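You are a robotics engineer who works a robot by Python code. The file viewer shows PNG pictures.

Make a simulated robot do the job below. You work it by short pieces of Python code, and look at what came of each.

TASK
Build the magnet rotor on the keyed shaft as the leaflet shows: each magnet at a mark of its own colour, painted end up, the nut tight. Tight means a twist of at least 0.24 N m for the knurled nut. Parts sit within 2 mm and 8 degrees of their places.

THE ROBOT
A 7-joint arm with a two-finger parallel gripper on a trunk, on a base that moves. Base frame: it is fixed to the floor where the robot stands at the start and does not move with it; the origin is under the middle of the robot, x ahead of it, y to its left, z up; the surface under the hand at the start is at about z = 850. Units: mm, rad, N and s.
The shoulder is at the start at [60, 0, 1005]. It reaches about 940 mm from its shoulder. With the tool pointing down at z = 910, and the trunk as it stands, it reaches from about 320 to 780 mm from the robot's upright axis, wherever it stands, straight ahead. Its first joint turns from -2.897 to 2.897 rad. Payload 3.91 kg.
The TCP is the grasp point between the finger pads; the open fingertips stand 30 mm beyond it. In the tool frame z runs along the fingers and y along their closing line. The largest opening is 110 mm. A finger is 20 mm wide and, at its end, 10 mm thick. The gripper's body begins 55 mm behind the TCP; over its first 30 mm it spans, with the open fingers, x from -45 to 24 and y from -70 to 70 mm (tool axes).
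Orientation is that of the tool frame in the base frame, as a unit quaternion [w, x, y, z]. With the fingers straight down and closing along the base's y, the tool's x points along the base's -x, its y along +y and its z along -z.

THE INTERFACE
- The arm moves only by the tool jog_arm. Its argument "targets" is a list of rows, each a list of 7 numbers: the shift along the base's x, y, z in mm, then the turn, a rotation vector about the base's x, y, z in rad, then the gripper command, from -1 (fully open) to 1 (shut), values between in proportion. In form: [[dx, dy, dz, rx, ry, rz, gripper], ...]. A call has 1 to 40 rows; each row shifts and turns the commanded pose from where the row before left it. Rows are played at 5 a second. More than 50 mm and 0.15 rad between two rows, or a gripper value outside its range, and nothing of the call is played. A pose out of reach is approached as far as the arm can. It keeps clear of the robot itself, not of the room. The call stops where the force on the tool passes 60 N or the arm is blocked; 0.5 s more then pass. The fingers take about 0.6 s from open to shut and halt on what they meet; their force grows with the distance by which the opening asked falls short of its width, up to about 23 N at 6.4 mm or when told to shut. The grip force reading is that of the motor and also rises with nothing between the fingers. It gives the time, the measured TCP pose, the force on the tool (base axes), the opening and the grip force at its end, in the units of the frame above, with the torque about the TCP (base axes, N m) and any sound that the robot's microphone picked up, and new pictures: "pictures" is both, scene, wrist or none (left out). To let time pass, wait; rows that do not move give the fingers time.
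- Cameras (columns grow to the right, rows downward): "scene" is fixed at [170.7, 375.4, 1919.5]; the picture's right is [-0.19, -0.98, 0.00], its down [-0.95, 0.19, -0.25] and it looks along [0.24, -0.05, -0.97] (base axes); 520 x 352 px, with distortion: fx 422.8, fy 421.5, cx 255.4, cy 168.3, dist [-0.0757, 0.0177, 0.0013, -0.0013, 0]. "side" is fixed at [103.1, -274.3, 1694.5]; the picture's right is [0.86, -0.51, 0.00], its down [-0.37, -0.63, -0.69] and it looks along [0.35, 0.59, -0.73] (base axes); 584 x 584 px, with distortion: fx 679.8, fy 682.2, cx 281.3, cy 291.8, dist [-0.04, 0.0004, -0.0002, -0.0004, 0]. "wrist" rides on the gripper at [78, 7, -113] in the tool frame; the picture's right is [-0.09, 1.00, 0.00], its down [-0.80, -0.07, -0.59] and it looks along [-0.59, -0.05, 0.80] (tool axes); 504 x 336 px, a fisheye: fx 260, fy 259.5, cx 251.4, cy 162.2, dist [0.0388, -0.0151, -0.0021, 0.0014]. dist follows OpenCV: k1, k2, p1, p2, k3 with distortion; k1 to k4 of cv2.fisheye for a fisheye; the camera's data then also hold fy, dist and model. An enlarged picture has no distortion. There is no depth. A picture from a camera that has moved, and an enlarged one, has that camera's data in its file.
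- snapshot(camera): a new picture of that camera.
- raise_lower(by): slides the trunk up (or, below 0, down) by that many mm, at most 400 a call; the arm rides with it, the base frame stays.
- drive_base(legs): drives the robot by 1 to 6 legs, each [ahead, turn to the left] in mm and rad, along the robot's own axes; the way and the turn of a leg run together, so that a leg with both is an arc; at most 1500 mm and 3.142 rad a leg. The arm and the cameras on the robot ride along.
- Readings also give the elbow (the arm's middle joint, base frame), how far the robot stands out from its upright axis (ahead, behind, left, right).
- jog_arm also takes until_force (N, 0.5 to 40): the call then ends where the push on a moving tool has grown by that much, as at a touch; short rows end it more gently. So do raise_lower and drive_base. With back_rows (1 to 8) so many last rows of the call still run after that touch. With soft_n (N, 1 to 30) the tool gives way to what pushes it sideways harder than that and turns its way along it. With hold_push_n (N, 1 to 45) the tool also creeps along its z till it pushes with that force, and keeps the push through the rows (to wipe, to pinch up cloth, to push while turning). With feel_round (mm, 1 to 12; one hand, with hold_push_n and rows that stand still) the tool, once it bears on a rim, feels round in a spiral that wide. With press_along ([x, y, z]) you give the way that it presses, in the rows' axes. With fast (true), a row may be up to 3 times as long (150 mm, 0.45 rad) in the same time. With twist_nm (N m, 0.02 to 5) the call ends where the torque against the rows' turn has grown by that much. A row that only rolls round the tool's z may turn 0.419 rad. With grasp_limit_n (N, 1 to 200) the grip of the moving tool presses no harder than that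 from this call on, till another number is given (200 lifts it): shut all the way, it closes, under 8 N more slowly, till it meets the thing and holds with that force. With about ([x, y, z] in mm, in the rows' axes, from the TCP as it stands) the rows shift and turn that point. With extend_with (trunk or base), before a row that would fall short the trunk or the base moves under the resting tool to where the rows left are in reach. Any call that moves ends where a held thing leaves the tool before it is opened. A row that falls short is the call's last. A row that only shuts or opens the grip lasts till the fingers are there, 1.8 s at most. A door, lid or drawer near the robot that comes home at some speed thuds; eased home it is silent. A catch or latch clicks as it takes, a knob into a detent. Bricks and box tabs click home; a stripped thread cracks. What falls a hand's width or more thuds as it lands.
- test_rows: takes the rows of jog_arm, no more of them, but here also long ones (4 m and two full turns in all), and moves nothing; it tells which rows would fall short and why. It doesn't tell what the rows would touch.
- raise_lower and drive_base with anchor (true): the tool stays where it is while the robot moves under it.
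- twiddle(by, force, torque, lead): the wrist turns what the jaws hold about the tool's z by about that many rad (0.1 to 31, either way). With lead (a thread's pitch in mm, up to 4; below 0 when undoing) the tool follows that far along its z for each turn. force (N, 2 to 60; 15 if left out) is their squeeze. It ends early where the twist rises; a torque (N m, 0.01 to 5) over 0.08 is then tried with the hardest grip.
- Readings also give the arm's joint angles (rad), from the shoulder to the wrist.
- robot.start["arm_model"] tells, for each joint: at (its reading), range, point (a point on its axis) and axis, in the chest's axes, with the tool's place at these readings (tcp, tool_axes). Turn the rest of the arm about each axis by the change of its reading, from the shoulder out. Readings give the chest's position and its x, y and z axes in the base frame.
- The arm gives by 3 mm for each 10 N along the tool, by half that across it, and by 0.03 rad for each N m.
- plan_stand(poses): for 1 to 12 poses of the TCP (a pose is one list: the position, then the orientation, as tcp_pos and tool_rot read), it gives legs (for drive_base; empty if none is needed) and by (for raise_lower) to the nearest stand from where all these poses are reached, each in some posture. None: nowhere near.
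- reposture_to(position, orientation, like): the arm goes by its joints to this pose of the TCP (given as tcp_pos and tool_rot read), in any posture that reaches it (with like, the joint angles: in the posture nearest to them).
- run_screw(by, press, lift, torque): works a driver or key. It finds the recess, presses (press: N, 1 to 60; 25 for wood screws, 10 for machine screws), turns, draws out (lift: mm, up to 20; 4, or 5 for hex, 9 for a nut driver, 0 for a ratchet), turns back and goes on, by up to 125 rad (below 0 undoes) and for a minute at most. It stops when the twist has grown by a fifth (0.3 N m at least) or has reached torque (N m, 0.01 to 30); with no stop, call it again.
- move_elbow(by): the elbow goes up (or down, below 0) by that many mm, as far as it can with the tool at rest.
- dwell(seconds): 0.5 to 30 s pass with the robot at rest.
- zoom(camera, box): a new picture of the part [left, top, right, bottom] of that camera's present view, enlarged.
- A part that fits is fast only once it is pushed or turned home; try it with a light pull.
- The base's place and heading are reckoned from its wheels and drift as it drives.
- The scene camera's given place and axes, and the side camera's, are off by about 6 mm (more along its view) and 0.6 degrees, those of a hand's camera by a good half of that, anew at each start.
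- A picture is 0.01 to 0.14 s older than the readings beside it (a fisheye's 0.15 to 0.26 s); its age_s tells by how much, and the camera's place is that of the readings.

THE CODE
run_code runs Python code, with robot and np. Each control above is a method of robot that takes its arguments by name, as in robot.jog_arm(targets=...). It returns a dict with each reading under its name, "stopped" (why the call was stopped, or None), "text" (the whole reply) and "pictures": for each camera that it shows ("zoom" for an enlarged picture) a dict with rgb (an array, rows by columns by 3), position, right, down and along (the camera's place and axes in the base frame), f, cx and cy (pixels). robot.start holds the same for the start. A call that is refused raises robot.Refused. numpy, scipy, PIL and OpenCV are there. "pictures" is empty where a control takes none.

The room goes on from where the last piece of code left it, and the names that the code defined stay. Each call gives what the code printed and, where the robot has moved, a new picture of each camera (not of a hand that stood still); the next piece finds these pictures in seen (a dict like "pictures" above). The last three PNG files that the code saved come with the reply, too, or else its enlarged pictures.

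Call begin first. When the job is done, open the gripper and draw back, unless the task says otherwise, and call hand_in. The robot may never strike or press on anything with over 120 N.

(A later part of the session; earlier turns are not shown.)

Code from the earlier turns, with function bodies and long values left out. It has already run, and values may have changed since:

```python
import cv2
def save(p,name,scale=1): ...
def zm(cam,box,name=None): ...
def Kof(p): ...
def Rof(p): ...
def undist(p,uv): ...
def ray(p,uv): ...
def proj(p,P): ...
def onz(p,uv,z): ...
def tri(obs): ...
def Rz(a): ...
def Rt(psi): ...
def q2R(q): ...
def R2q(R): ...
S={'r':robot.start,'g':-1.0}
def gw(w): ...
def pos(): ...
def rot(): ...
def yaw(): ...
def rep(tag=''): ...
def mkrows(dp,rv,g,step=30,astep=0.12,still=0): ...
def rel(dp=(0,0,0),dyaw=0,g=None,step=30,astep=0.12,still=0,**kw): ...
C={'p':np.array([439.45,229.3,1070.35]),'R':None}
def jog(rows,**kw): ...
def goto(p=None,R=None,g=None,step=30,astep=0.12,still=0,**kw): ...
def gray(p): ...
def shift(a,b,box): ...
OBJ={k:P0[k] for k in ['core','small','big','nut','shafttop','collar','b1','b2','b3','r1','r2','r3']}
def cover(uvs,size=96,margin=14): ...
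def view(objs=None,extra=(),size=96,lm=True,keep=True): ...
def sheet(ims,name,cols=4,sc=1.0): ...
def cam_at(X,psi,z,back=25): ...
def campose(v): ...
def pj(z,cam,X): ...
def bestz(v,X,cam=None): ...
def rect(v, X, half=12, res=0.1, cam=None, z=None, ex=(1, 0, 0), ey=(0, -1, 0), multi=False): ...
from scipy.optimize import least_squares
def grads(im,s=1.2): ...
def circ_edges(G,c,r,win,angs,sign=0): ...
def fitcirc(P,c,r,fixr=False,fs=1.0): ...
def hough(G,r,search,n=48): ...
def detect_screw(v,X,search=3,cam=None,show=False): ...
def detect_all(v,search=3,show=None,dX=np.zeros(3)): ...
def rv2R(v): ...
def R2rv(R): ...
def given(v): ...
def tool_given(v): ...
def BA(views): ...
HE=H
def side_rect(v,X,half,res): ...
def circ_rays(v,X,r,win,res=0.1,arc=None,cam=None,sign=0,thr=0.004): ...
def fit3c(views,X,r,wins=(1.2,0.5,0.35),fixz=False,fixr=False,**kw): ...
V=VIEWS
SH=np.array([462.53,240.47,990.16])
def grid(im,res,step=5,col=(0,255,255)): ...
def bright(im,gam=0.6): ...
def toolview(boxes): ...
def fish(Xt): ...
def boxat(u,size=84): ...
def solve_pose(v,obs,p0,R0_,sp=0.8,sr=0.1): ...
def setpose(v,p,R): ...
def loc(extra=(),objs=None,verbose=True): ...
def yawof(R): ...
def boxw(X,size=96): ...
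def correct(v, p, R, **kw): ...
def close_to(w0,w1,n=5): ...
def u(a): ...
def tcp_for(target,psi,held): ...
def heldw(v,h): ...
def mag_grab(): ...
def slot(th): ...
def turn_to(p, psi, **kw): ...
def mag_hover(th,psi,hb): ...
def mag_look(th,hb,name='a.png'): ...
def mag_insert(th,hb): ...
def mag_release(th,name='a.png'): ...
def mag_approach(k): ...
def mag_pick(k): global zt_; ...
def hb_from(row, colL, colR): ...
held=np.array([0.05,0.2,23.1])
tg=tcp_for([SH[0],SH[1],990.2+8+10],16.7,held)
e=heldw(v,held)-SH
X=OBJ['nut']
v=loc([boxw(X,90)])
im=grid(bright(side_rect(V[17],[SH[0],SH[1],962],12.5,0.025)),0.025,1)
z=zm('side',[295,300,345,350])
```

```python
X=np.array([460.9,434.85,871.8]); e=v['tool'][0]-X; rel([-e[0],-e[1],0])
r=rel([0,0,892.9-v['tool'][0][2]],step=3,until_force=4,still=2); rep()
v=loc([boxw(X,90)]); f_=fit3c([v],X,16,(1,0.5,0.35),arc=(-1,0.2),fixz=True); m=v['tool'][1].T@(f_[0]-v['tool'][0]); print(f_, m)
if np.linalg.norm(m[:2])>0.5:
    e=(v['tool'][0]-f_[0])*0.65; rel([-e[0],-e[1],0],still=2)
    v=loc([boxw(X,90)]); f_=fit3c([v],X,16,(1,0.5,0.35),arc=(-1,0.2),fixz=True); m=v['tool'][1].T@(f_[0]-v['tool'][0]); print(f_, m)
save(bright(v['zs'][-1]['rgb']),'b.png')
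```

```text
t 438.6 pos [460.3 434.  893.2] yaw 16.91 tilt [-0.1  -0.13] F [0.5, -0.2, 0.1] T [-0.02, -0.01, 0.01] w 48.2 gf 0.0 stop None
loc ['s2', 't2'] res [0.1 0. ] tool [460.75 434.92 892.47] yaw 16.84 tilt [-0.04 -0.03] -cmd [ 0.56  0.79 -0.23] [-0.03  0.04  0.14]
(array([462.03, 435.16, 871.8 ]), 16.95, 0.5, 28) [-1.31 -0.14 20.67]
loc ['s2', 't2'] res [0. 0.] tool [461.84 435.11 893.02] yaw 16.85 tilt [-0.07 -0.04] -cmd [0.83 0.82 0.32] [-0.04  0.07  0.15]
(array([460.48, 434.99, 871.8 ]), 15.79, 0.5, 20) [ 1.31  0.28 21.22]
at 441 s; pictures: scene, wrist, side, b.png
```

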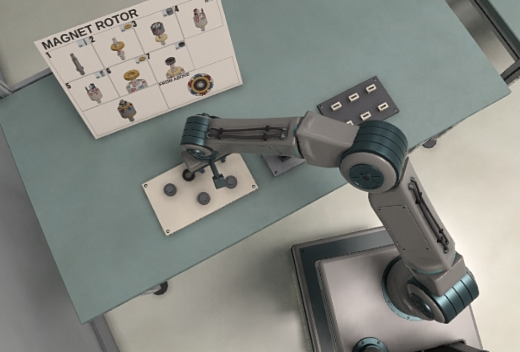

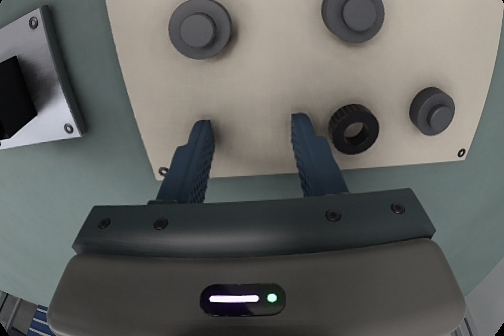

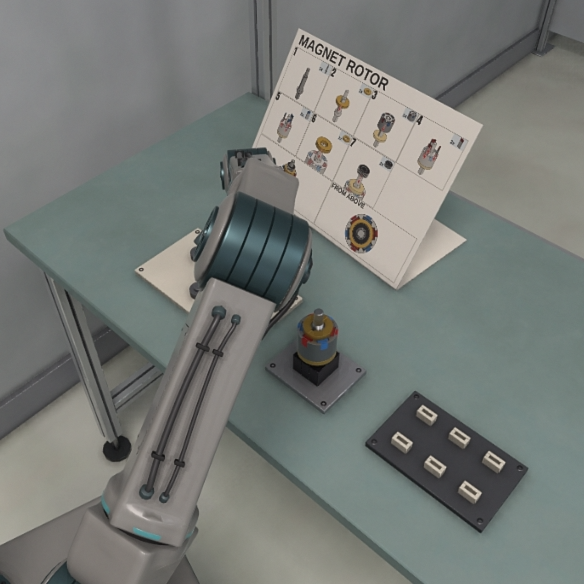

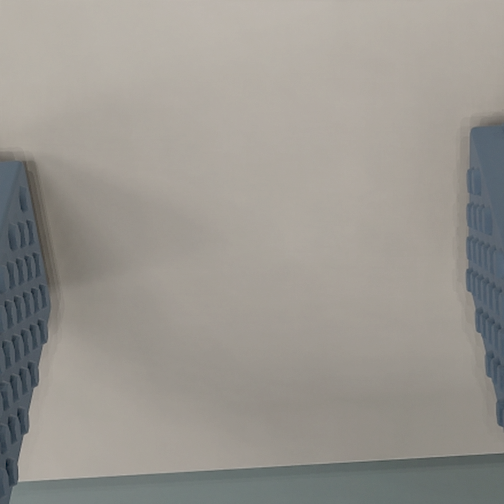

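```python
goto([C['p'][0],C['p'][1],960],step=10,still=2); rep()
full={'position':v['cam'][0],'right':v['cam'][1][:,0],'down':v['cam'][1][:,1],'along':v['cam'][1][:,2],**{k:v['full'][k] for k in('f','fy','cx','cy','dist','model')}}
Xn=onz(full,(354,131),871.8); print(Xn, Xn-X)
v=loc([boxw(Xn,90)]); f_=fit3c([v],Xn,16,(2.5,1,0.5,0.35),arc=(1,-0.1),fixz=True); print(f_)
robot.dwell(seconds=3)
v2=loc([boxw(Xn,90)]); f2=fit3c([v2],Xn,16,(2.5,1,0.5,0.35),arc=(1,-0.1),fixz=True); print(f2)
sheet([bright(v2['zs'][-1]['rgb']),bright(rect(v2,f2[0],25,0.1,multi=True))],'a.png')
z=zm('side',[270,290,370,390],'b.png')
```

```text
t 442.4 pos [460.8 433.2 960.2] yaw 16.91 tilt [-0.1  -0.13] F [-0.2, -0.1, -0.1] T [-0.01, 0.0, 0.01] w 48.2 gf 0.0 stop None
[443.43 495.47 871.8 ] [-17.47  60.62   0.  ]
loc ['s2', 's3', 't0', 't2'] res [0.6 1.1 0.6 0.4] tool [461.93 434.27 960.26] yaw 16.88 tilt [-0.17  0.  ] -cmd [ 0.92 -0.01  0.26] [0.   0.17 0.18]
(array([445.17, 497.81, 871.8 ]), 15.9, 0.98, 64)
loc ['s2', 's3', 't0', 't2'] res [0.6 1.2 0.8 0.4] tool [461.94 434.22 960.18] yaw 16.88 tilt [-0.18 -0.  ] -cmd [ 0.93 -0.06  0.18] [-0.    0.18  0.18]
(array([445.14, 497.79, 871.8 ]), 15.92, 0.98, 64)
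at 446 s; pictures: scene, wrist, side, a.png, b.png
```

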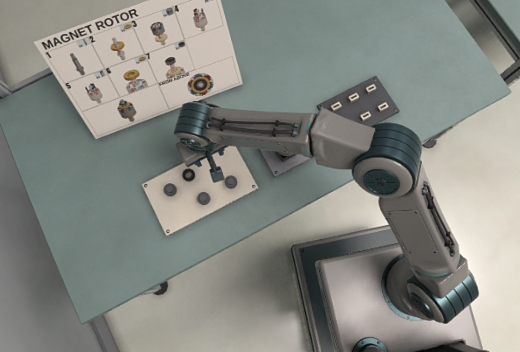

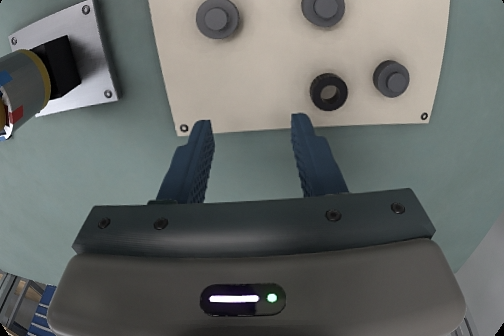

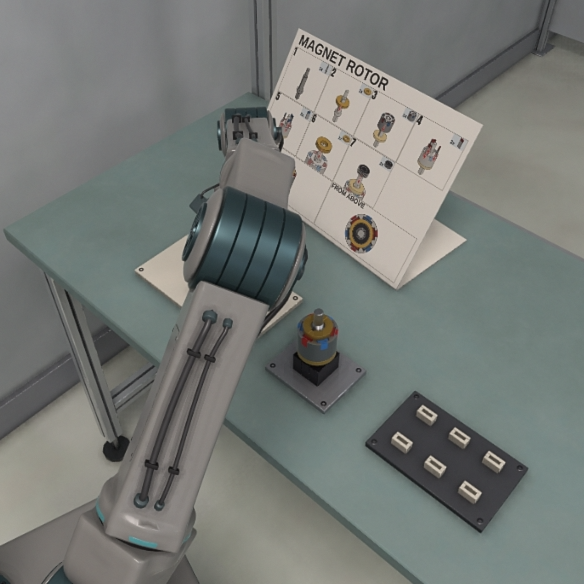

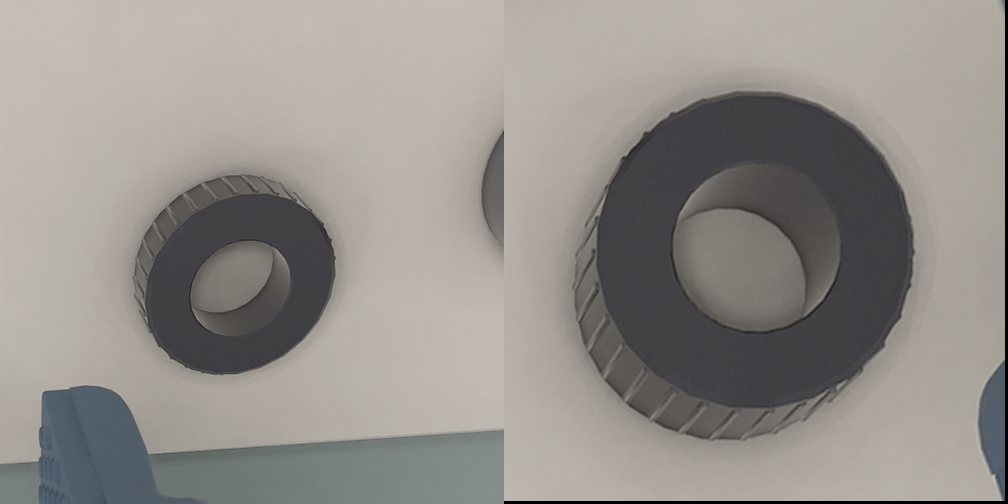

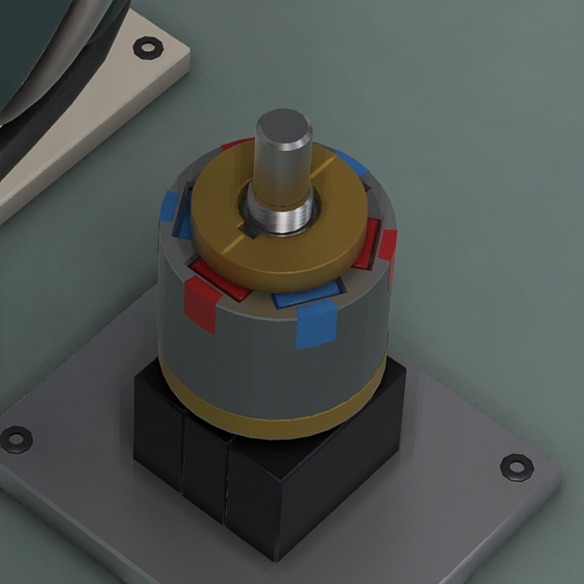

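```python
X=np.array([445.15,497.8,871.8])
turn_to([X[0]-0.6,X[1],950],-15); goto([X[0]-0.6,X[1],920],step=15,still=2); rep()
v=loc([boxw(X,90)]); f_=fit3c([v],X,16,(1,0.5,0.35),arc=(1,-0.1),fixz=True); print(f_)
assert f_[2]>0.8 and f_[3]>50
X=f_[0]; e=v['tool'][0]-X; rel([-e[0]*.7,-e[1]*.7,0])
r=rel([0,0,892.7-v['tool'][0][2]],step=3,until_force=4,still=2); rep()
v=loc([boxw(X,90)]); f_=fit3c([v],X,16,(1,0.5,0.35),arc=(-1,0.2),fixz=True); m=v['tool'][1].T@(f_[0]-v['tool'][0]); print(f_, m)
save(bright(v['zs'][-1]['rgb']),'b.png')
```

```text
t 448.9 pos [444.6 498.3 919.4] yaw -14.82 tilt [0.37 0.18] F [0.7, 0.5, -0.2] T [0.0, -0.01, 0.01] w 48.2 gf 0.1 stop None
loc ['s3', 't1', 't2'] res [0.6 0.6 0.1] tool [444.93 498.57 920.6 ] yaw -14.83 tilt [0.17 0.22] -cmd [0.38 0.77 0.6 ] [ 0.22 -0.17  0.17]
(array([444.73, 498.36, 871.8 ]), 15.96, 0.69, 64)
Traceback (most recent call last):
  File "code61", line 5, in <module>
    assert f_[2]>0.8 and f_[3]>50
           ^^^^^^^^^^^^^^^^^^^^^^
AssertionError
at 449 s; pictures: scene, wrist, side, 1037_zoom.png, 1038_zoom.png, 1039_zoom.png
```

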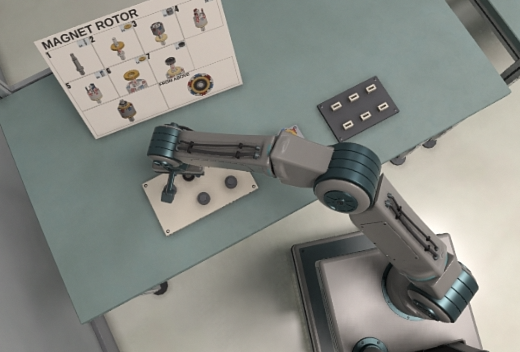

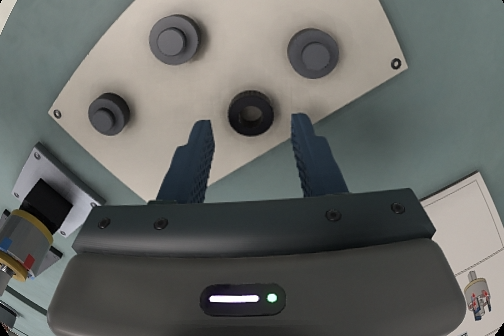

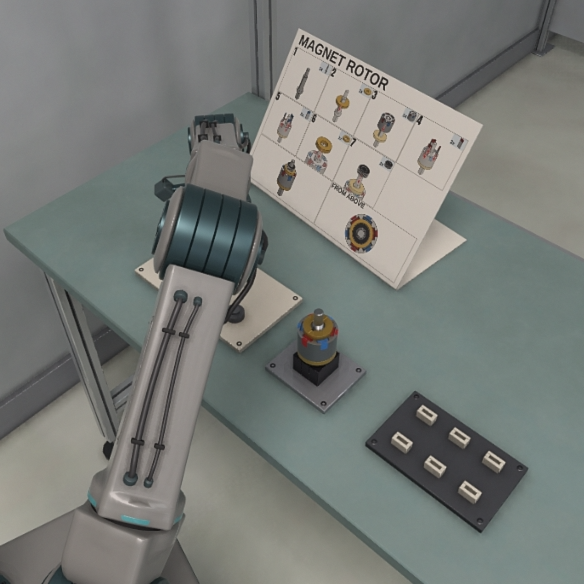

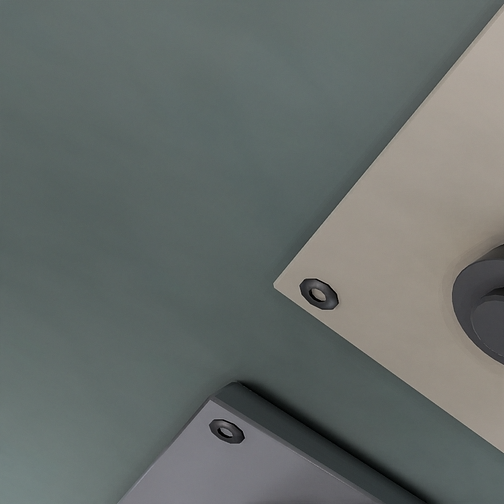

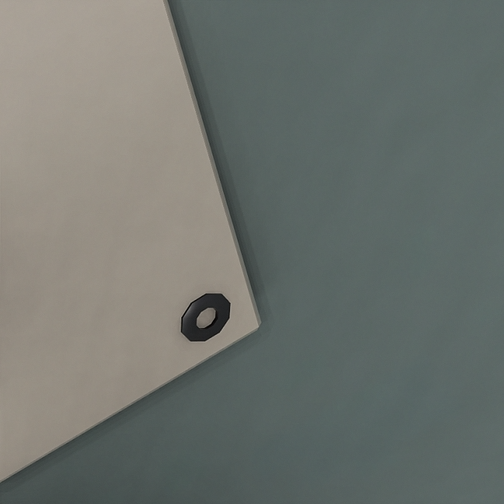

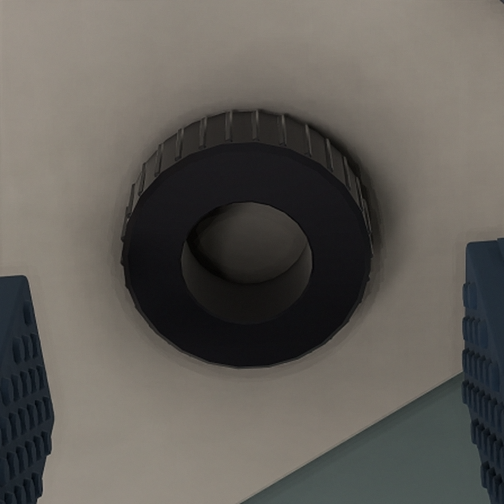

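```python
X=np.array([445.1,498.2,871.3]); e=v['tool'][0]-X; rel([-e[0]*.7,-e[1]*.7,0])
r=rel([0,0,892.5-v['tool'][0][2]],step=3,until_force=4,still=2); rep()
v=loc([boxw(X,90)]); f_=fit3c([v],X,16,(1,0.5,0.35),arc=(1,-0.1),fixz=True); m=v['tool'][1].T@(f_[0]-v['tool'][0]); print(f_, m)
tv={'zs':v['zs'][-1:],'cam':HE}
sheet([bright(v['zs'][-1]['rgb']),grid(bright(rect(tv,[0,0,m[2]],25,0.1,ex=(0,1,0),ey=(-1,0,0),multi=True),.5),0.1)],'b.png')
```

```text
t 452.3 pos [443.9 498.3 891.5] yaw -14.82 tilt [0.37 0.18] F [-0.5, -0.1, -0.4] T [0.02, 0.01, -0.01] w 48.2 gf 0.0 stop None
loc ['t2'] res [0.] tool [444.47 498.45 892.67] yaw -14.87 tilt [0.23 0.13] -cmd [-0.2   0.91  0.77] [ 0.13 -0.23  0.13]
(array([444.97, 498.13, 871.3 ]), 15.99, 0.78, 59) [-0.49 -0.25 21.37]
at 453 s; pictures: scene, wrist, side, b.png
```

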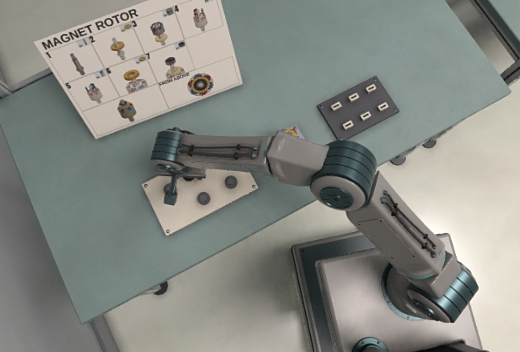

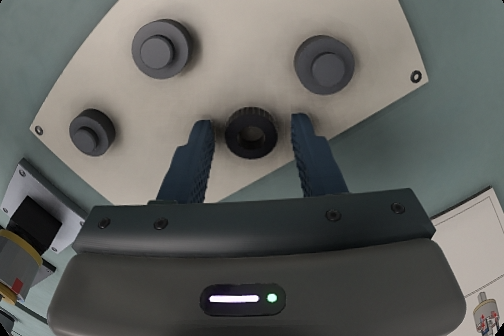

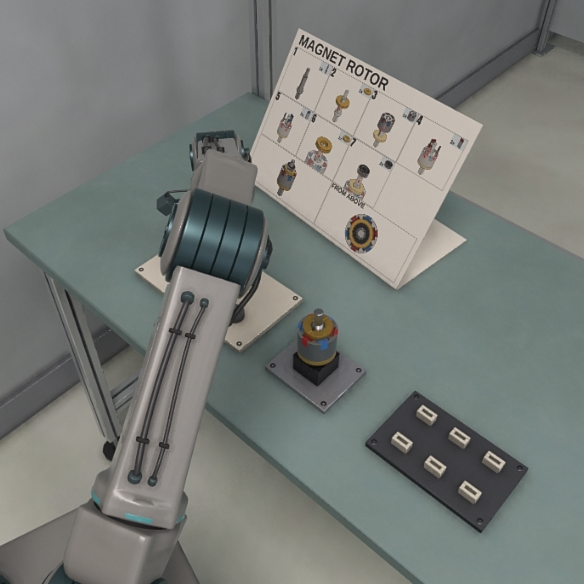

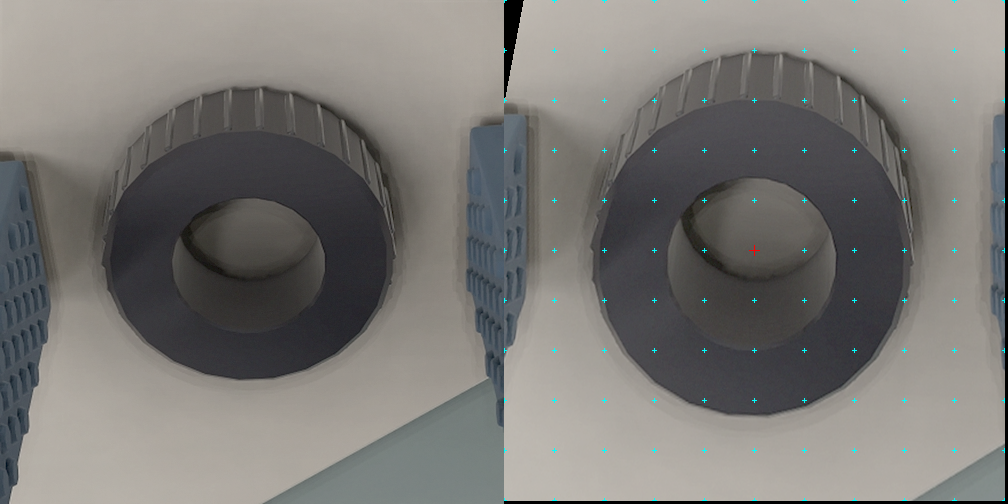

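```python
d=0.55*u(-15); rel([d[0],d[1],0],still=2)
v=loc([boxw(X,90)]); zt_=v['tool'][0][2]-872.0
jog([[0]*6+[gw(36)]]); jog([[0]*6+[gw(31)]]); jog([[0]*6+[1]]*3); rep()
rel([0,0,10],step=3); rel([0,0,40],step=10,still=3); rep()
tv=toolview([boxat(fish([0,0,24]),84)])
print(zt_,fit3c([tv],[0,0,zt_],8.45,(1.2,0.6,0.35),fixz=True))
sheet([bright(tv['zs'][0]['rgb']),grid(bright(rect(tv,[0,0,zt_],20,0.08,ex=(0,1,0),ey=(-1,0,0),multi=True),.5),0.08),grid(bright(rect(tv,[0,0,zt_+11.8],20,0.08,ex=(0,1,0),ey=(-1,0,0),multi=True),.5),0.08)],'a.png')
```

```text
loc ['t2'] res [0.] tool [445.48 498.45 892.51] yaw -14.88 tilt [0.21 0.11] -cmd [0.28 1.05 0.6 ] [ 0.11 -0.21  0.12]
 t 456.2 pos [445.9 498.  891.8] yaw -14.82 tilt [0.37 0.18] F [0.7, -1.0, 0.7] T [0.0, 0.02, -0.01] w 30.9 gf 21.2 stop None
 t 458.8 pos [446.8 498.5 941.3] yaw -14.82 tilt [0.24 0.08] F [-0.4, 0.7, -1.1] T [-0.04, 0.0, -0.03] w 30.9 gf 21.3 stop None
20.508614168089593 (array([ 0.19,  0.12, 20.51]), 8.38, 1.0, 89)
at 459 s; pictures: scene, wrist, side, a.png
```

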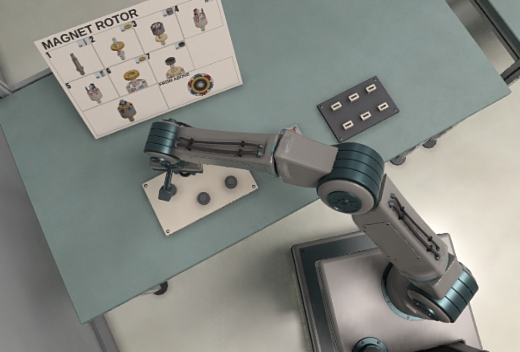

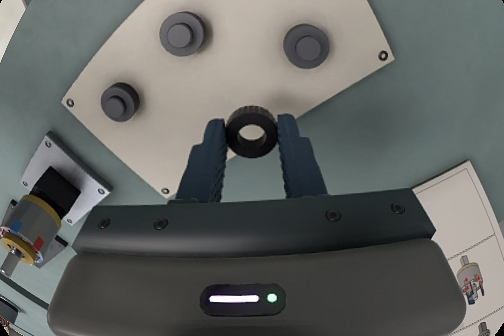

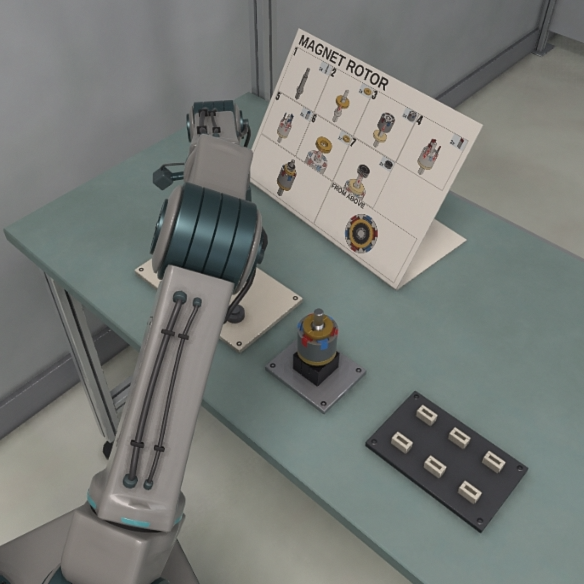

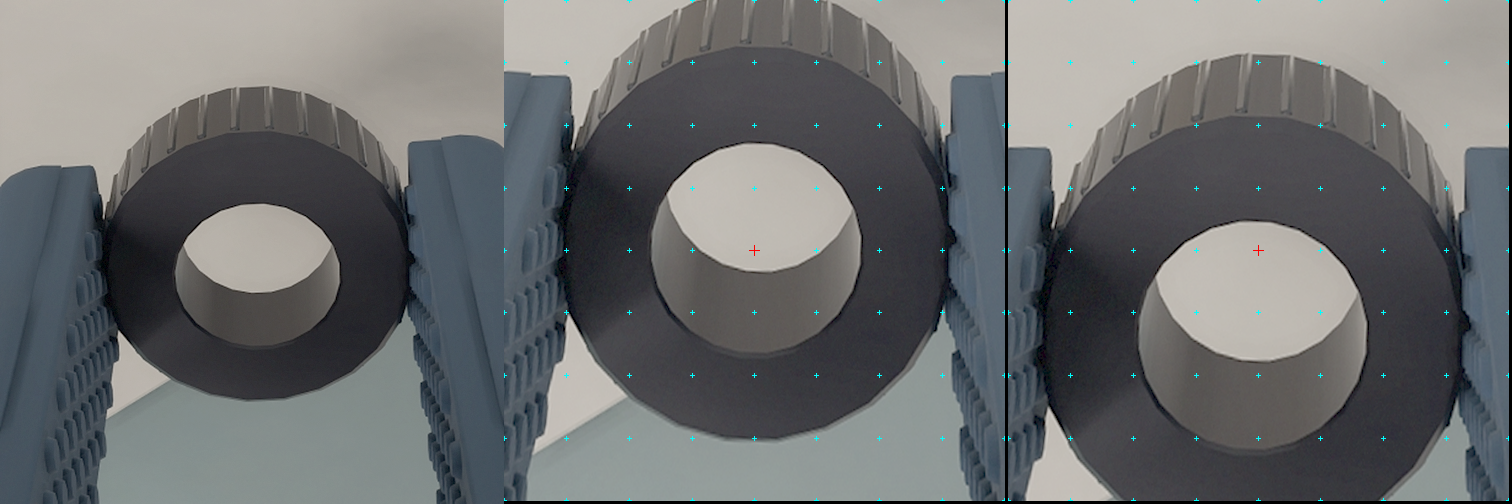

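```python
held=np.array([0.0,0.12,zt_]); heldb=held+[0,0,11.8]
goto([C['p'][0],C['p'][1],1050],step=20)
tg=tcp_for([SH[0],SH[1],998],136.7,heldb)
turn_to([tg[0],tg[1],1050],136.7); goto(tg,step=8,still=2); rep()
v=loc([boxw(C['p']-[0,0,22],84)]); e=heldw(v,heldb)-SH; print(e)
tv={'zs':v['zs'][-1:],'cam':HE}; print(fit3c([tv],[0,0,zt_],8.4,(1.2,0.6,0.35),fixz=True))
assert np.linalg.norm(e[:2])<3
rel([-e[0]*.8,-e[1]*.8,0]); r=rel([0,0,2.0-e[2]],step=1.5,until_force=3,still=2)
v=loc([boxw(C['p']-[0,0,22],84)]); e=heldw(v,heldb)-SH; print(e)
assert np.linalg.norm(e[:2])<1.5
rel([-e[0]*.6,-e[1]*.6,0]); r=rel([0,0,972-heldw(v,heldb)[2]],step=1.5,until_force=3,still=2); rep()
v=loc([boxw(C['p']-[0,0,22],84)]); e=heldw(v,heldb)-SH; print(e,heldw(v,heldb)[2])
save(bright(v['zs'][-1]['rgb']),'a.png')
```

```text
t 467.4 pos [ 462.4  240.4 1030.6] yaw 136.46 tilt [ 0.06 -0.15] F [0.5, 0.2, -0.7] T [-0.01, 0.0, 0.05] w 30.9 gf 21.3 stop None
loc ['s0', 's1', 's2', 't0', 't1'] res [0.3 0.4 1.2 0.4 0.6] tool [ 462.42  241.09 1030.04] yaw 136.50 tilt [ 0.1  -0.22] -cmd [-0.19  0.54 -0.27] [-0.22 -0.1  -0.2 ]
[-0.14  0.41  7.57]
(array([ 0.16,  0.15, 20.51]), 8.37, 0.99, 99)
loc ['s0', 's1', 's2', 't0', 't1'] res [1.1 0.9 0.9 0.7 1.5] tool [ 462.69  241.62 1025.53] yaw 136.51 tilt [ 0.12 -0.3 ] -cmd [-0.03  1.39  0.8 ] [-0.3  -0.12 -0.19]
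[0.15 0.89 3.07]
 t 474.0 pos [ 461.7  240.2 1003.8] yaw 136.46 tilt [ 0.06 -0.15] F [0.0, 0.0, 0.1] T [0.01, 0.05, 0.03] w 30.9 gf 21.5 stop None
loc ['s0', 's1', 's2', 't0', 't1'] res [0.1 0.4 1.  0.7 0.4] tool [ 462.55  240.38 1003.79] yaw 136.53 tilt [ 0.1  -0.29] -cmd [-0.08  0.69  0.28] [-0.29 -0.1  -0.17]
[ -0.01  -0.34 -18.68] 971.4819770953505
at 475 s; pictures: scene, wrist, side, a.png
```

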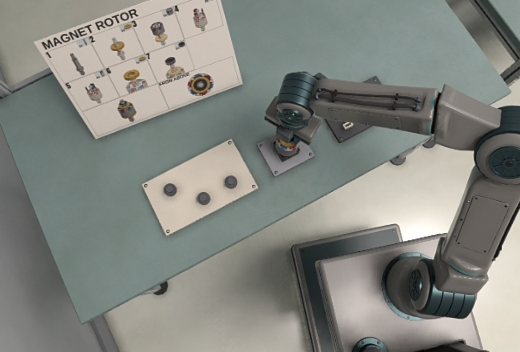

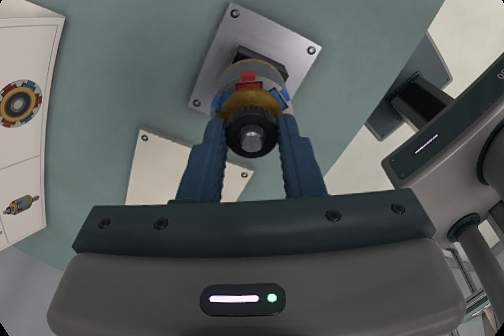

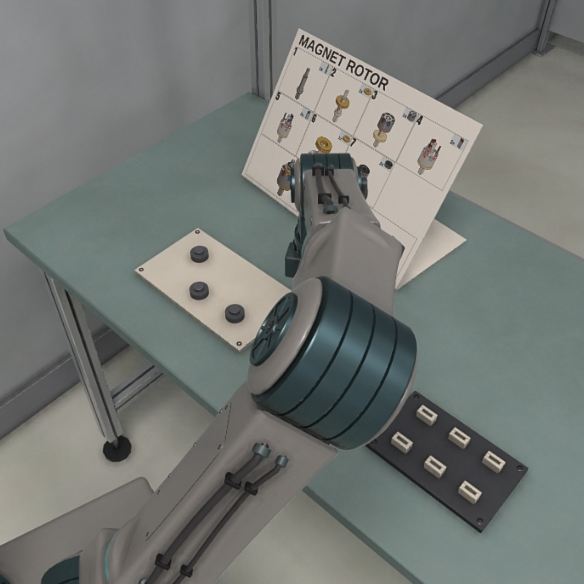

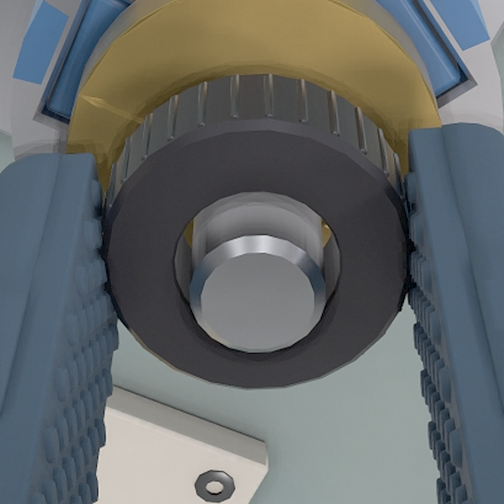

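```python
rel([0,0.2,0],still=1)
Cb=C['p'].copy();Rb=C['R'].copy()
r=rel([0,0,-9],step=0.5,until_force=3,still=2); rep(); print(r['text'][:200])
v=loc([boxw(C['p']-[0,0,22],84)]); e=heldw(v,heldb)-SH; print(e,heldw(v,heldb)[2],S['r']['mean force'])
save(bright(v['zs'][-1]['rgb']),'a.png')
```

```text
STOP stopped in row 11: the force on the tool changed by as much as was asked; the commanded pose now lies on the row's line, as far along as the tool got
 t 477.7 pos [461.3 241.  999. ] yaw 136.46 tilt [ 0.06 -0.15] F [-1.5, -1.3, 0.3] T [0.02, -0.02, 0.05] w 30.9 gf 21.2 stop stopped in row 11: the force on the tool changed by as much as was asked; the commanded pose now lies on the row's line, as far along as the tool got
time: 477.7
tcp_pos: [461.3, 241.0, 999.0]
tool_rot: [0.001, 0.929, -0.371, 0.001]
force: [-1.5, -1.3, 0.3]
wrist_torque: [0.02, -0.02, 0.05]
gripper_width: 30.9
grip_force: 21.2
joint angles: [0.337,
loc ['s0', 's1', 's2', 't0', 't1'] res [1.3 0.7 1.  0.7 1.5] tool [462.18 240.66 999.12] yaw 136.52 tilt [ 0.11 -0.27] -cmd [ 0.88 -0.34  0.12] [-0.12 -0.05  0.06]
[ -0.37  -0.04 -23.35] 966.8145449177808 [-1.28, -0.79, -0.59]
at 478 s; pictures: scene, wrist, side, a.png
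```

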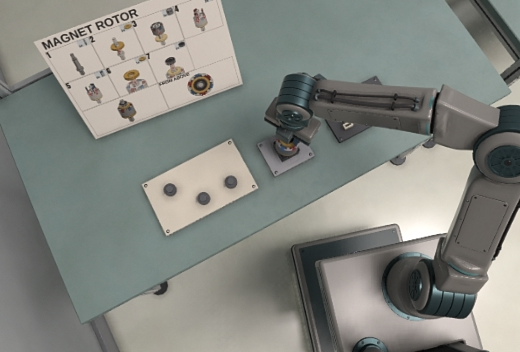

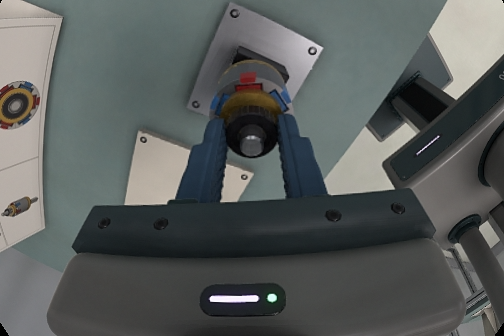

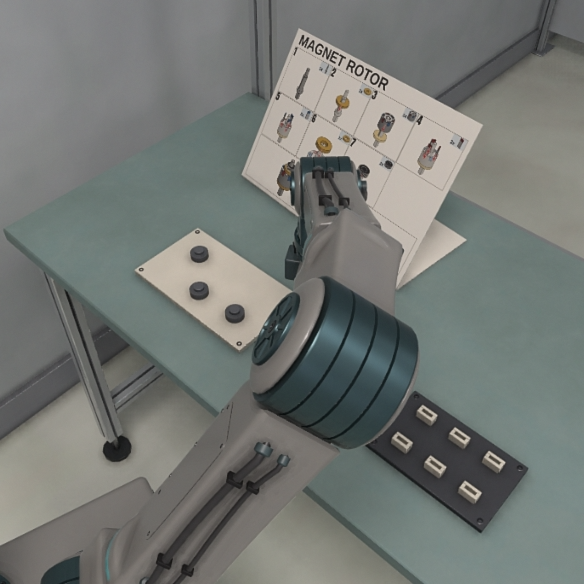

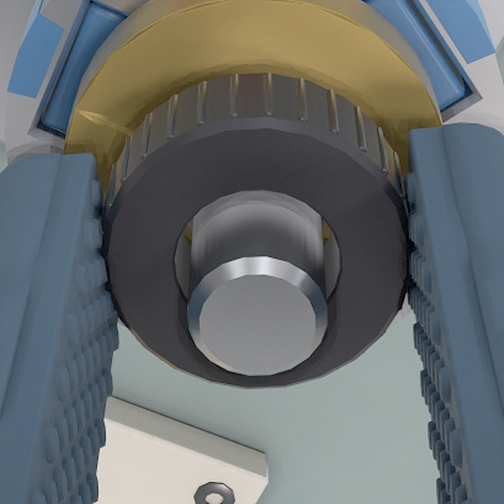

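```python
C['p']=v['tool'][0].copy(); C['R']=Rt(136.7)
r=rel([-0.1,-0.1,-0.7],still=3); rep(); print(r.get('mean force'))
for i in range(4):
    r=rel([0,0,-1.5/8],dyaw=-45,astep=0.1,still=3,twist_nm=0.15); rep(); print(r.get('mean force'))
    if r['stopped'] or np.linalg.norm(r['force'])>15: break
S['psi']=yawof(C['R'])
v=loc([boxw(C['p']-[0,0,22],84)]); e=heldw(v,heldb)-SH; print(e,heldw(v,heldb)[2],S['r']['mean force'])
tv={'zs':v['zs'][-1:],'cam':HE}; print(fit3c([tv],[0,0,zt_],8.4,(1.2,0.6,0.35),fixz=True))
save(bright(v['zs'][-1]['rgb']),'a.png')
```

```text
t 479.1 pos [461.2 241.  999. ] yaw 136.46 tilt [ 0.06 -0.15] F [0.8, -0.6, 0.7] T [0.0, 0.01, 0.0] w 30.9 gf 21.1 stop None
[-0.6, -0.68, -0.12]
 t 481.4 pos [461.6 241.1 998.8] yaw 91.70 tilt [-0.16 -0.33] F [-0.4, -0.1, 0.1] T [-0.01, 0.02, 0.0] w 30.9 gf 21.1 stop None
[0.22, -0.32, 0.36]
 t 483.7 pos [461.7 241.  998.7] yaw 46.67 tilt [ 0.05 -0.11] F [2.5, -0.8, 0.3] T [0.02, -0.06, -0.04] w 30.9 gf 21.2 stop None
[2.06, -0.4, 0.44]
 t 486.0 pos [462.9 239.7 997.9] yaw 1.83 tilt [-0.11 -0.  ] F [-0.6, -1.3, 0.0] T [-0.03, -0.03, -0.01] w 30.9 gf 21.1 stop None
[0.06, -0.46, 0.32]
 t 488.3 pos [462.4 239.6 997.7] yaw -43.33 tilt [ 0.21 -0.08] F [1.7, -0.9, 0.2] T [-0.03, -0.11, 0.04] w 30.9 gf 21.1 stop None
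[1.94, -1.17, 0.43]
loc ['s1', 's2', 's3', 'm3', 't0'] res [0.8 0.3 0.2 0.8 0.2] tool [462.32 240.06 998.48] yaw -43.26 tilt [0.12 0.08] -cmd [ 0.24 -0.51  0.81] [ 0.08 -0.12  0.04]
[ -0.06  -0.28 -23.99] 966.1722985933966 [2.11, -0.85, 0.24]
(array([ 0.37,  0.16, 20.51]), 8.37, 0.84, 100)
at 489 s; pictures: scene, wrist, side, a.png
```

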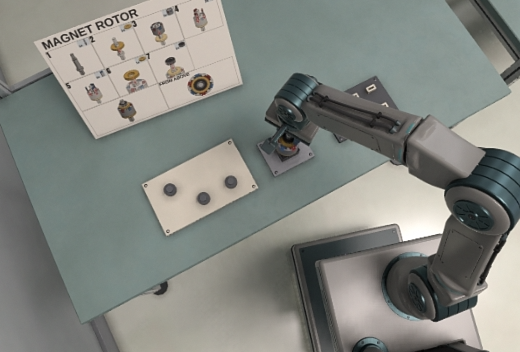

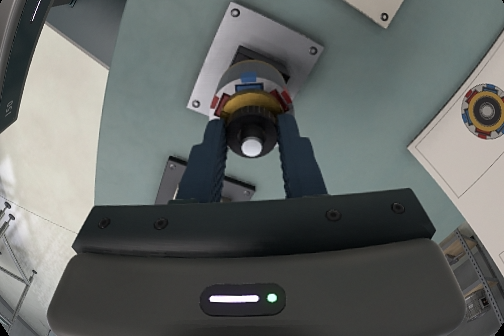

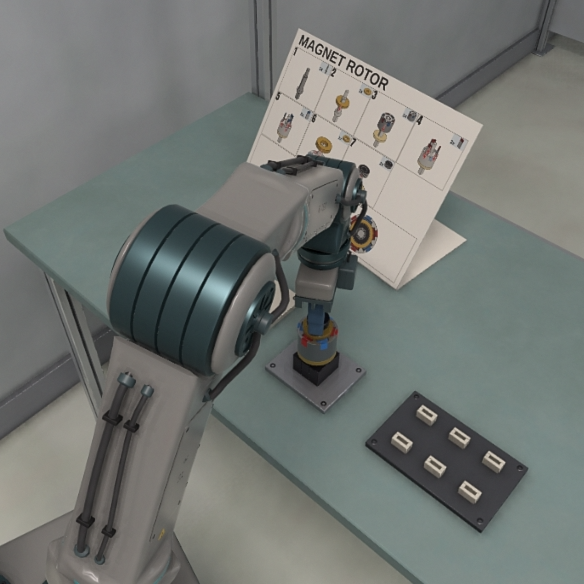

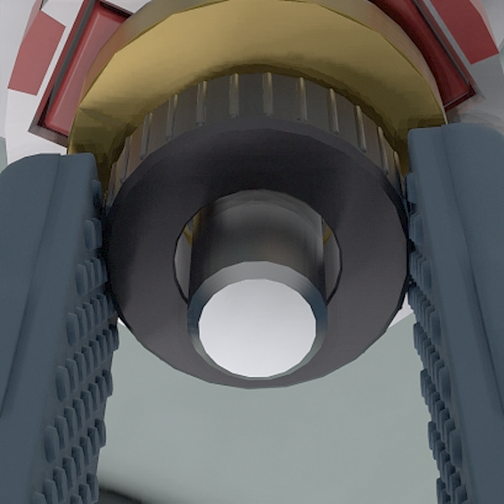

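```python
def nut_height():
    v=loc([boxw(C['p']-[0,0,22],84)],verbose=False)
    # bore edge on the near side, centre fixed on the shaft axis
    z0=S.get('nz',978.0); best=None
    for it in range(3):
        o,d=circ_rays(v,[SH[0],SH[1],z0],8.4,0.9 if it==0 else 0.4,arc=(-1,0.5),thr=0.002)
        f=lambda x:np.linalg.norm((o+d*((x[0]-o[2])/d[:,2:]))[:,:2]-SH[:2],axis=1)-8.4
        s=least_squares(f,[z0],loss='cauchy',f_scale=0.1); z0=s.x[0]
    S['nz']=z0
    print('tool',v['tool'][0],'nut top %.2f'%z0,'in tool %.2f'%(v['tool'][0][2]-z0),len(s.fun),round(float((np.abs(s.fun)<.15).mean()),2))
    return v
def stroke(deg=180,lim=8,astep=0.15,tw=0.1):
    jog([[0]*6+[gw(41)]]*2)
    rel(dyaw=deg,astep=0.3,still=1)
    jog([[0]*6+[1]]*3,grasp_limit_n=lim)
    r=rel([0,0,-1.5*deg/360],dyaw=-deg,astep=astep,still=2,twist_nm=tw); rep(); print(r.get('mean force'))
    return r
v=nut_height()
for i in range(2):
    r=stroke()
    S['nz']-=0.75; v=nut_height()
    if r['stopped']: break
save(bright(v['zs'][-1]['rgb']),'a.png')
```

```text
tool [462.18 240.18 998.49] nut top 977.33 in tool 21.16 40 0.65
 t 499.3 pos [463.1 240.5 998.7] yaw -42.96 tilt [ 0.02 -0.26] F [0.9, -1.0, -2.9] T [0.02, -0.02, 0.01] w 30.7 gf 6.9 stop None
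[-0.11, -1.18, -0.11]
tool [462.4  240.45 997.97] nut top 976.65 in tool 21.32 40 0.85
 t 510.6 pos [462.1 240.8 997.8] yaw -43.43 tilt [-0.04 -0.11] F [0.9, -0.7, 0.3] T [-0.03, -0.03, 0.0] w 30.7 gf 7.2 stop None
[-0.05, -1.26, 0.1]
tool [462.03 240.49 997.99] nut top 975.33 in tool 22.67 33 0.73
at 511 s; pictures: scene, wrist, side, a.png
```

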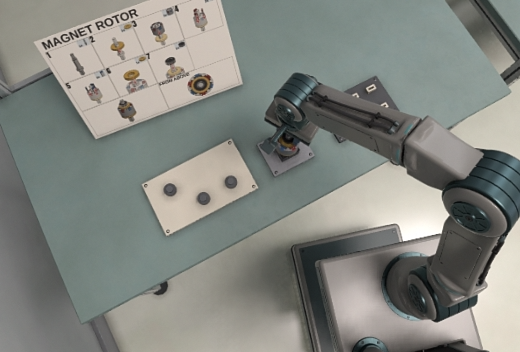

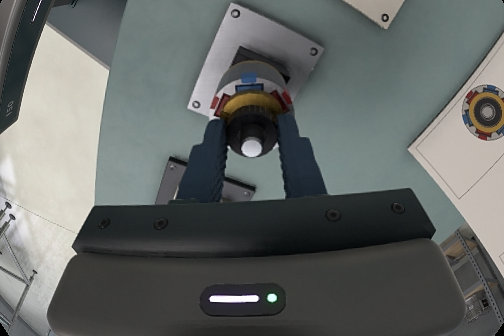

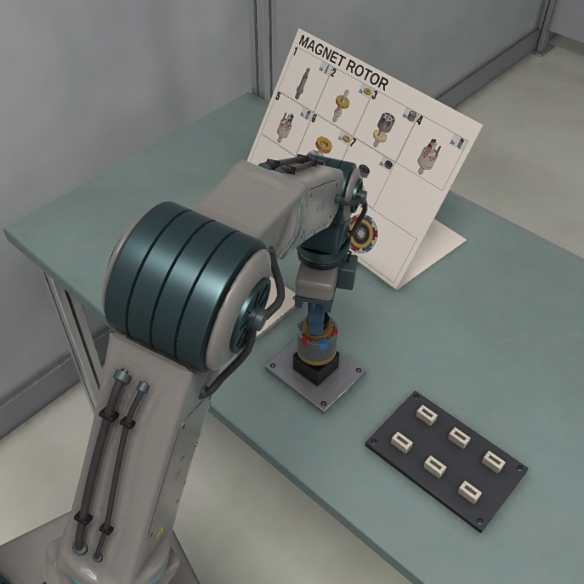

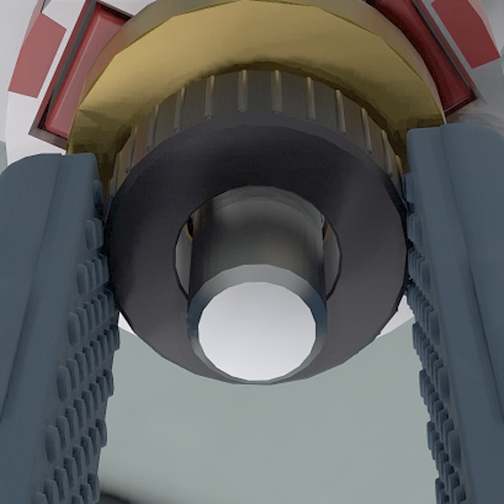

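```python
jog([[0]*6+[gw(41)]]*2); rel([0.2,0,-1.2],still=1)
for i in range(6):
    r=stroke(astep=0.15 if i<2 else 0.08)
    S['nz']-=0.75 if not r['stopped'] else 0.3; v=nut_height()
    if r['stopped']: print(r['text']); break
save(bright(v['zs'][-1]['rgb']),'a.png')
```

```text
t 522.8 pos [462.7 240.1 996.4] yaw -43.07 tilt [-0.15 -0.06] F [-0.6, -1.4, 0.9] T [0.01, -0.04, 0.01] w 30.7 gf 6.9 stop None
[-0.61, -0.9, 0.23]
tool [462.37 240.52 996.94] nut top 975.33 in tool 21.61 39 0.95
 t 533.9 pos [463.1 240.5 996.4] yaw -43.07 tilt [-0.19 -0.17] F [-1.5, -1.4, 0.0] T [0.02, -0.01, -0.05] w 30.7 gf 6.6 stop None
[-0.43, -1.12, 0.2]
tool [462.55 240.42 997.16] nut top 974.46 in tool 22.69 35 0.89
 t 548.7 pos [462.6 239.5 997. ] yaw -43.07 tilt [0.26 0.02] F [1.1, 2.5, 1.5] T [0.02, -0.06, -0.07] w 30.4 gf 6.8 stop None
[0.96, 1.92, -0.24]
tool [462.4  240.17 997.2 ] nut top 974.30 in tool 22.90 35 0.83
 t 563.7 pos [462.8 239.1 998.1] yaw -43.43 tilt [ 0.06 -0.15] F [-0.8, -1.2, 0.3] T [0.01, -0.01, -0.04] w 30.6 gf 6.9 stop None
[-0.64, -0.67, -0.08]
tool [462.43 240.43 997.29] nut top 973.30 in tool 23.98 35 0.94
STOP stopped in row 40: the torque grew by the amount asked; the commanded pose is now the measured one
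 t 578.6 pos [462.  240.3 996.1] yaw -42.56 tilt [-0.04 -0.11] F [-0.3, -0.5, 0.5] T [-0.01, 0.0, -0.01] w 30.3 gf 6.4 stop stopped in row 40: the torque grew by the amount asked; the commanded pose is now the measured one
None
tool [462.1  240.7  996.95] nut top 972.54 in tool 24.41 36 0.89
time: 578.6
tcp_pos: [462.0, 240.3, 996.1]
tool_rot: [0.0, 0.363, 0.932, -0.001]
force: [-0.3, -0.5, 0.5]
wrist_torque: [-0.01, 0.0, -0.01]
gripper_width: 30.3
grip_force: 6.4
joint angles: [-0.148, 0.342, 0.48, 1.819, -0.182, 1.026, 1.443]
elbow: [213.3, 38.7, 1350.8]
joints allow a turn about the tool's z of: [1.745, -5.236]
trunk travel left (down, up): [-450.0, 160.0]
robot x, y, heading: [-0.9, 0.4, 0.003]
stands out: [520.0, 250.0, 324.0, 258.0]
chest position: [0.2, -1.2, 1005.3]
chest axes: [[1.0, 0.0, 0.0], [0.0, 1.0, -0.0001], [0.0, 0.0001, 1.0]]
stopped in row 40: the torque grew by the amount asked; the commanded pose is now the measured one
at 579 s; pictures: scene, wrist, side, a.png
```

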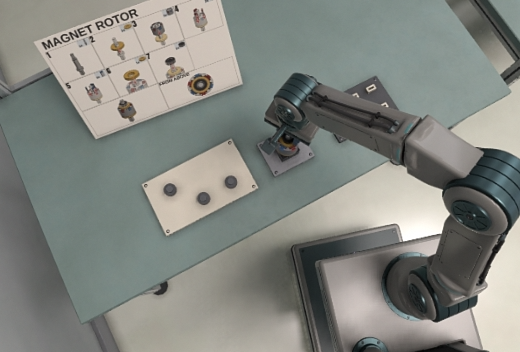

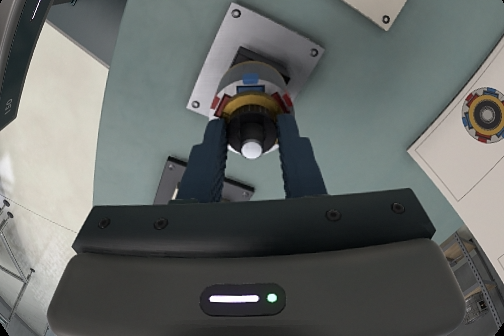

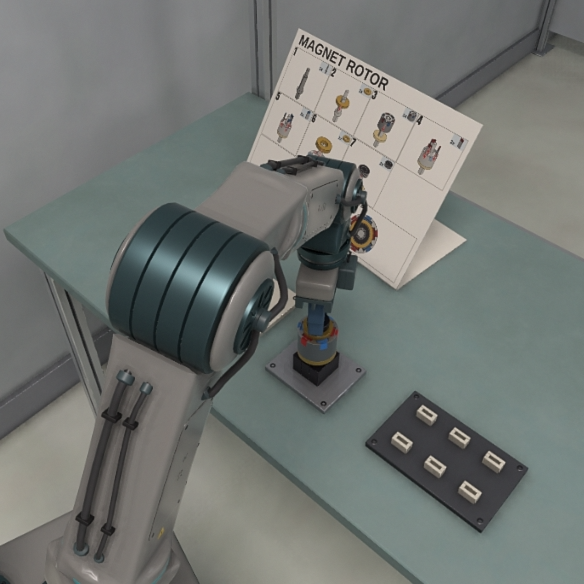

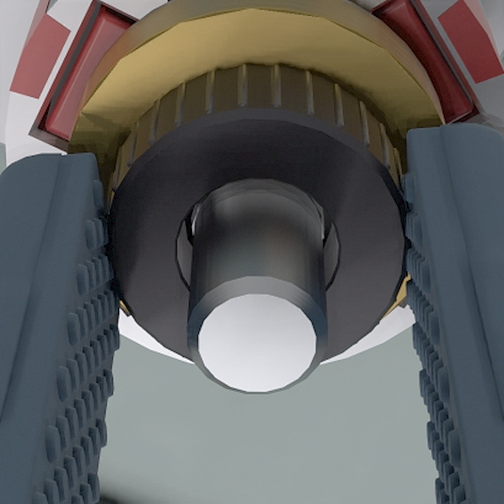

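```python
C['p']=v['tool'][0].copy(); C['R']=Rt(-42.6); S['psi']=-42.6
jog([[0]*6+[gw(42)]]*2,grasp_limit_n=200)
turn_to(C['p']+[0.3,-0.1,0],76.7,astep=0.25)
r=rel([0,0,-3.7],step=0.8,until_force=3,still=2); rep()
v=nut_height(); e=v['tool'][0]-SH
if np.linalg.norm(e[:2])>0.45:
    rel([-e[0]*.6,-e[1]*.6,0],still=2); v=nut_height()
def torque(n=5):
    T=[]
    for i in range(n):
        r=robot.dwell(seconds=0.5); T.append(r['wrist_torque'])
    S['r']=r; return np.mean(T,0)
print('open',torque(6))
jog([[0]*6+[gw(36)]]); jog([[0]*6+[1]]*3,grasp_limit_n=200); rep(); print('shut',torque(6))
for i in range(8):
    r=rel(dyaw=-3,astep=0.018,still=2,twist_nm=0.3); T=torque(3); print(i,'yaw %.1f'%yaw(),T,S['r']['mean force'],r['stopped'],S['r']['grip_force'])
    if r['stopped'] or abs(T[2])>0.2: break
save(bright(zm('wrist',boxw(C['p']-[0,0,22],84))['rgb']),'a.png')
```

```text
t 583.7 pos [462.8 240.6 993.4] yaw 76.44 tilt [0.02 0.16] F [0.3, -0.3, 0.0] T [-0.02, -0.02, 0.01] w 41.7 gf 0.1 stop None
tool [462.73 240.79 993.59] nut top 972.57 in tool 21.02 40 0.88
open [-0.01  0.01  0.01]
 t 588.8 pos [462.3 239.8 994.3] yaw 76.44 tilt [-0.14  0.18] F [0.9, -0.2, -0.8] T [0.01, 0.07, 0.04] w 30.4 gf 22.8 stop None
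shut [0.03 0.06 0.01]
0 yaw 73.7 [0.01 0.   0.09] [0.78, -0.91, 0.51] None 23.3
1 yaw 70.7 [ 0.01 -0.01  0.08] [-0.24, -0.39, 0.71] None 23.0
2 yaw 67.8 [-0.01  0.01  0.1 ] [-0.15, -0.14, 0.2] None 23.3
3 yaw 64.9 [0.02 0.01 0.1 ] [0.3, -0.46, -0.16] None 22.9
4 yaw 62.0 [0.  0.  0.1] [0.25, -0.41, 0.3] None 22.8
5 yaw 59.0 [ 0.01 -0.01  0.13] [0.53, -0.5, 0.41] None 22.8
6 yaw 55.5 [ 0.02 -0.01  0.15] [2.86, -0.77, 0.27] None 22.5
7 yaw 52.7 [-0.03 -0.04  0.16] [2.88, -1.13, 0.64] None 23.1
at 615 s; pictures: scene, wrist, side, a.png
```

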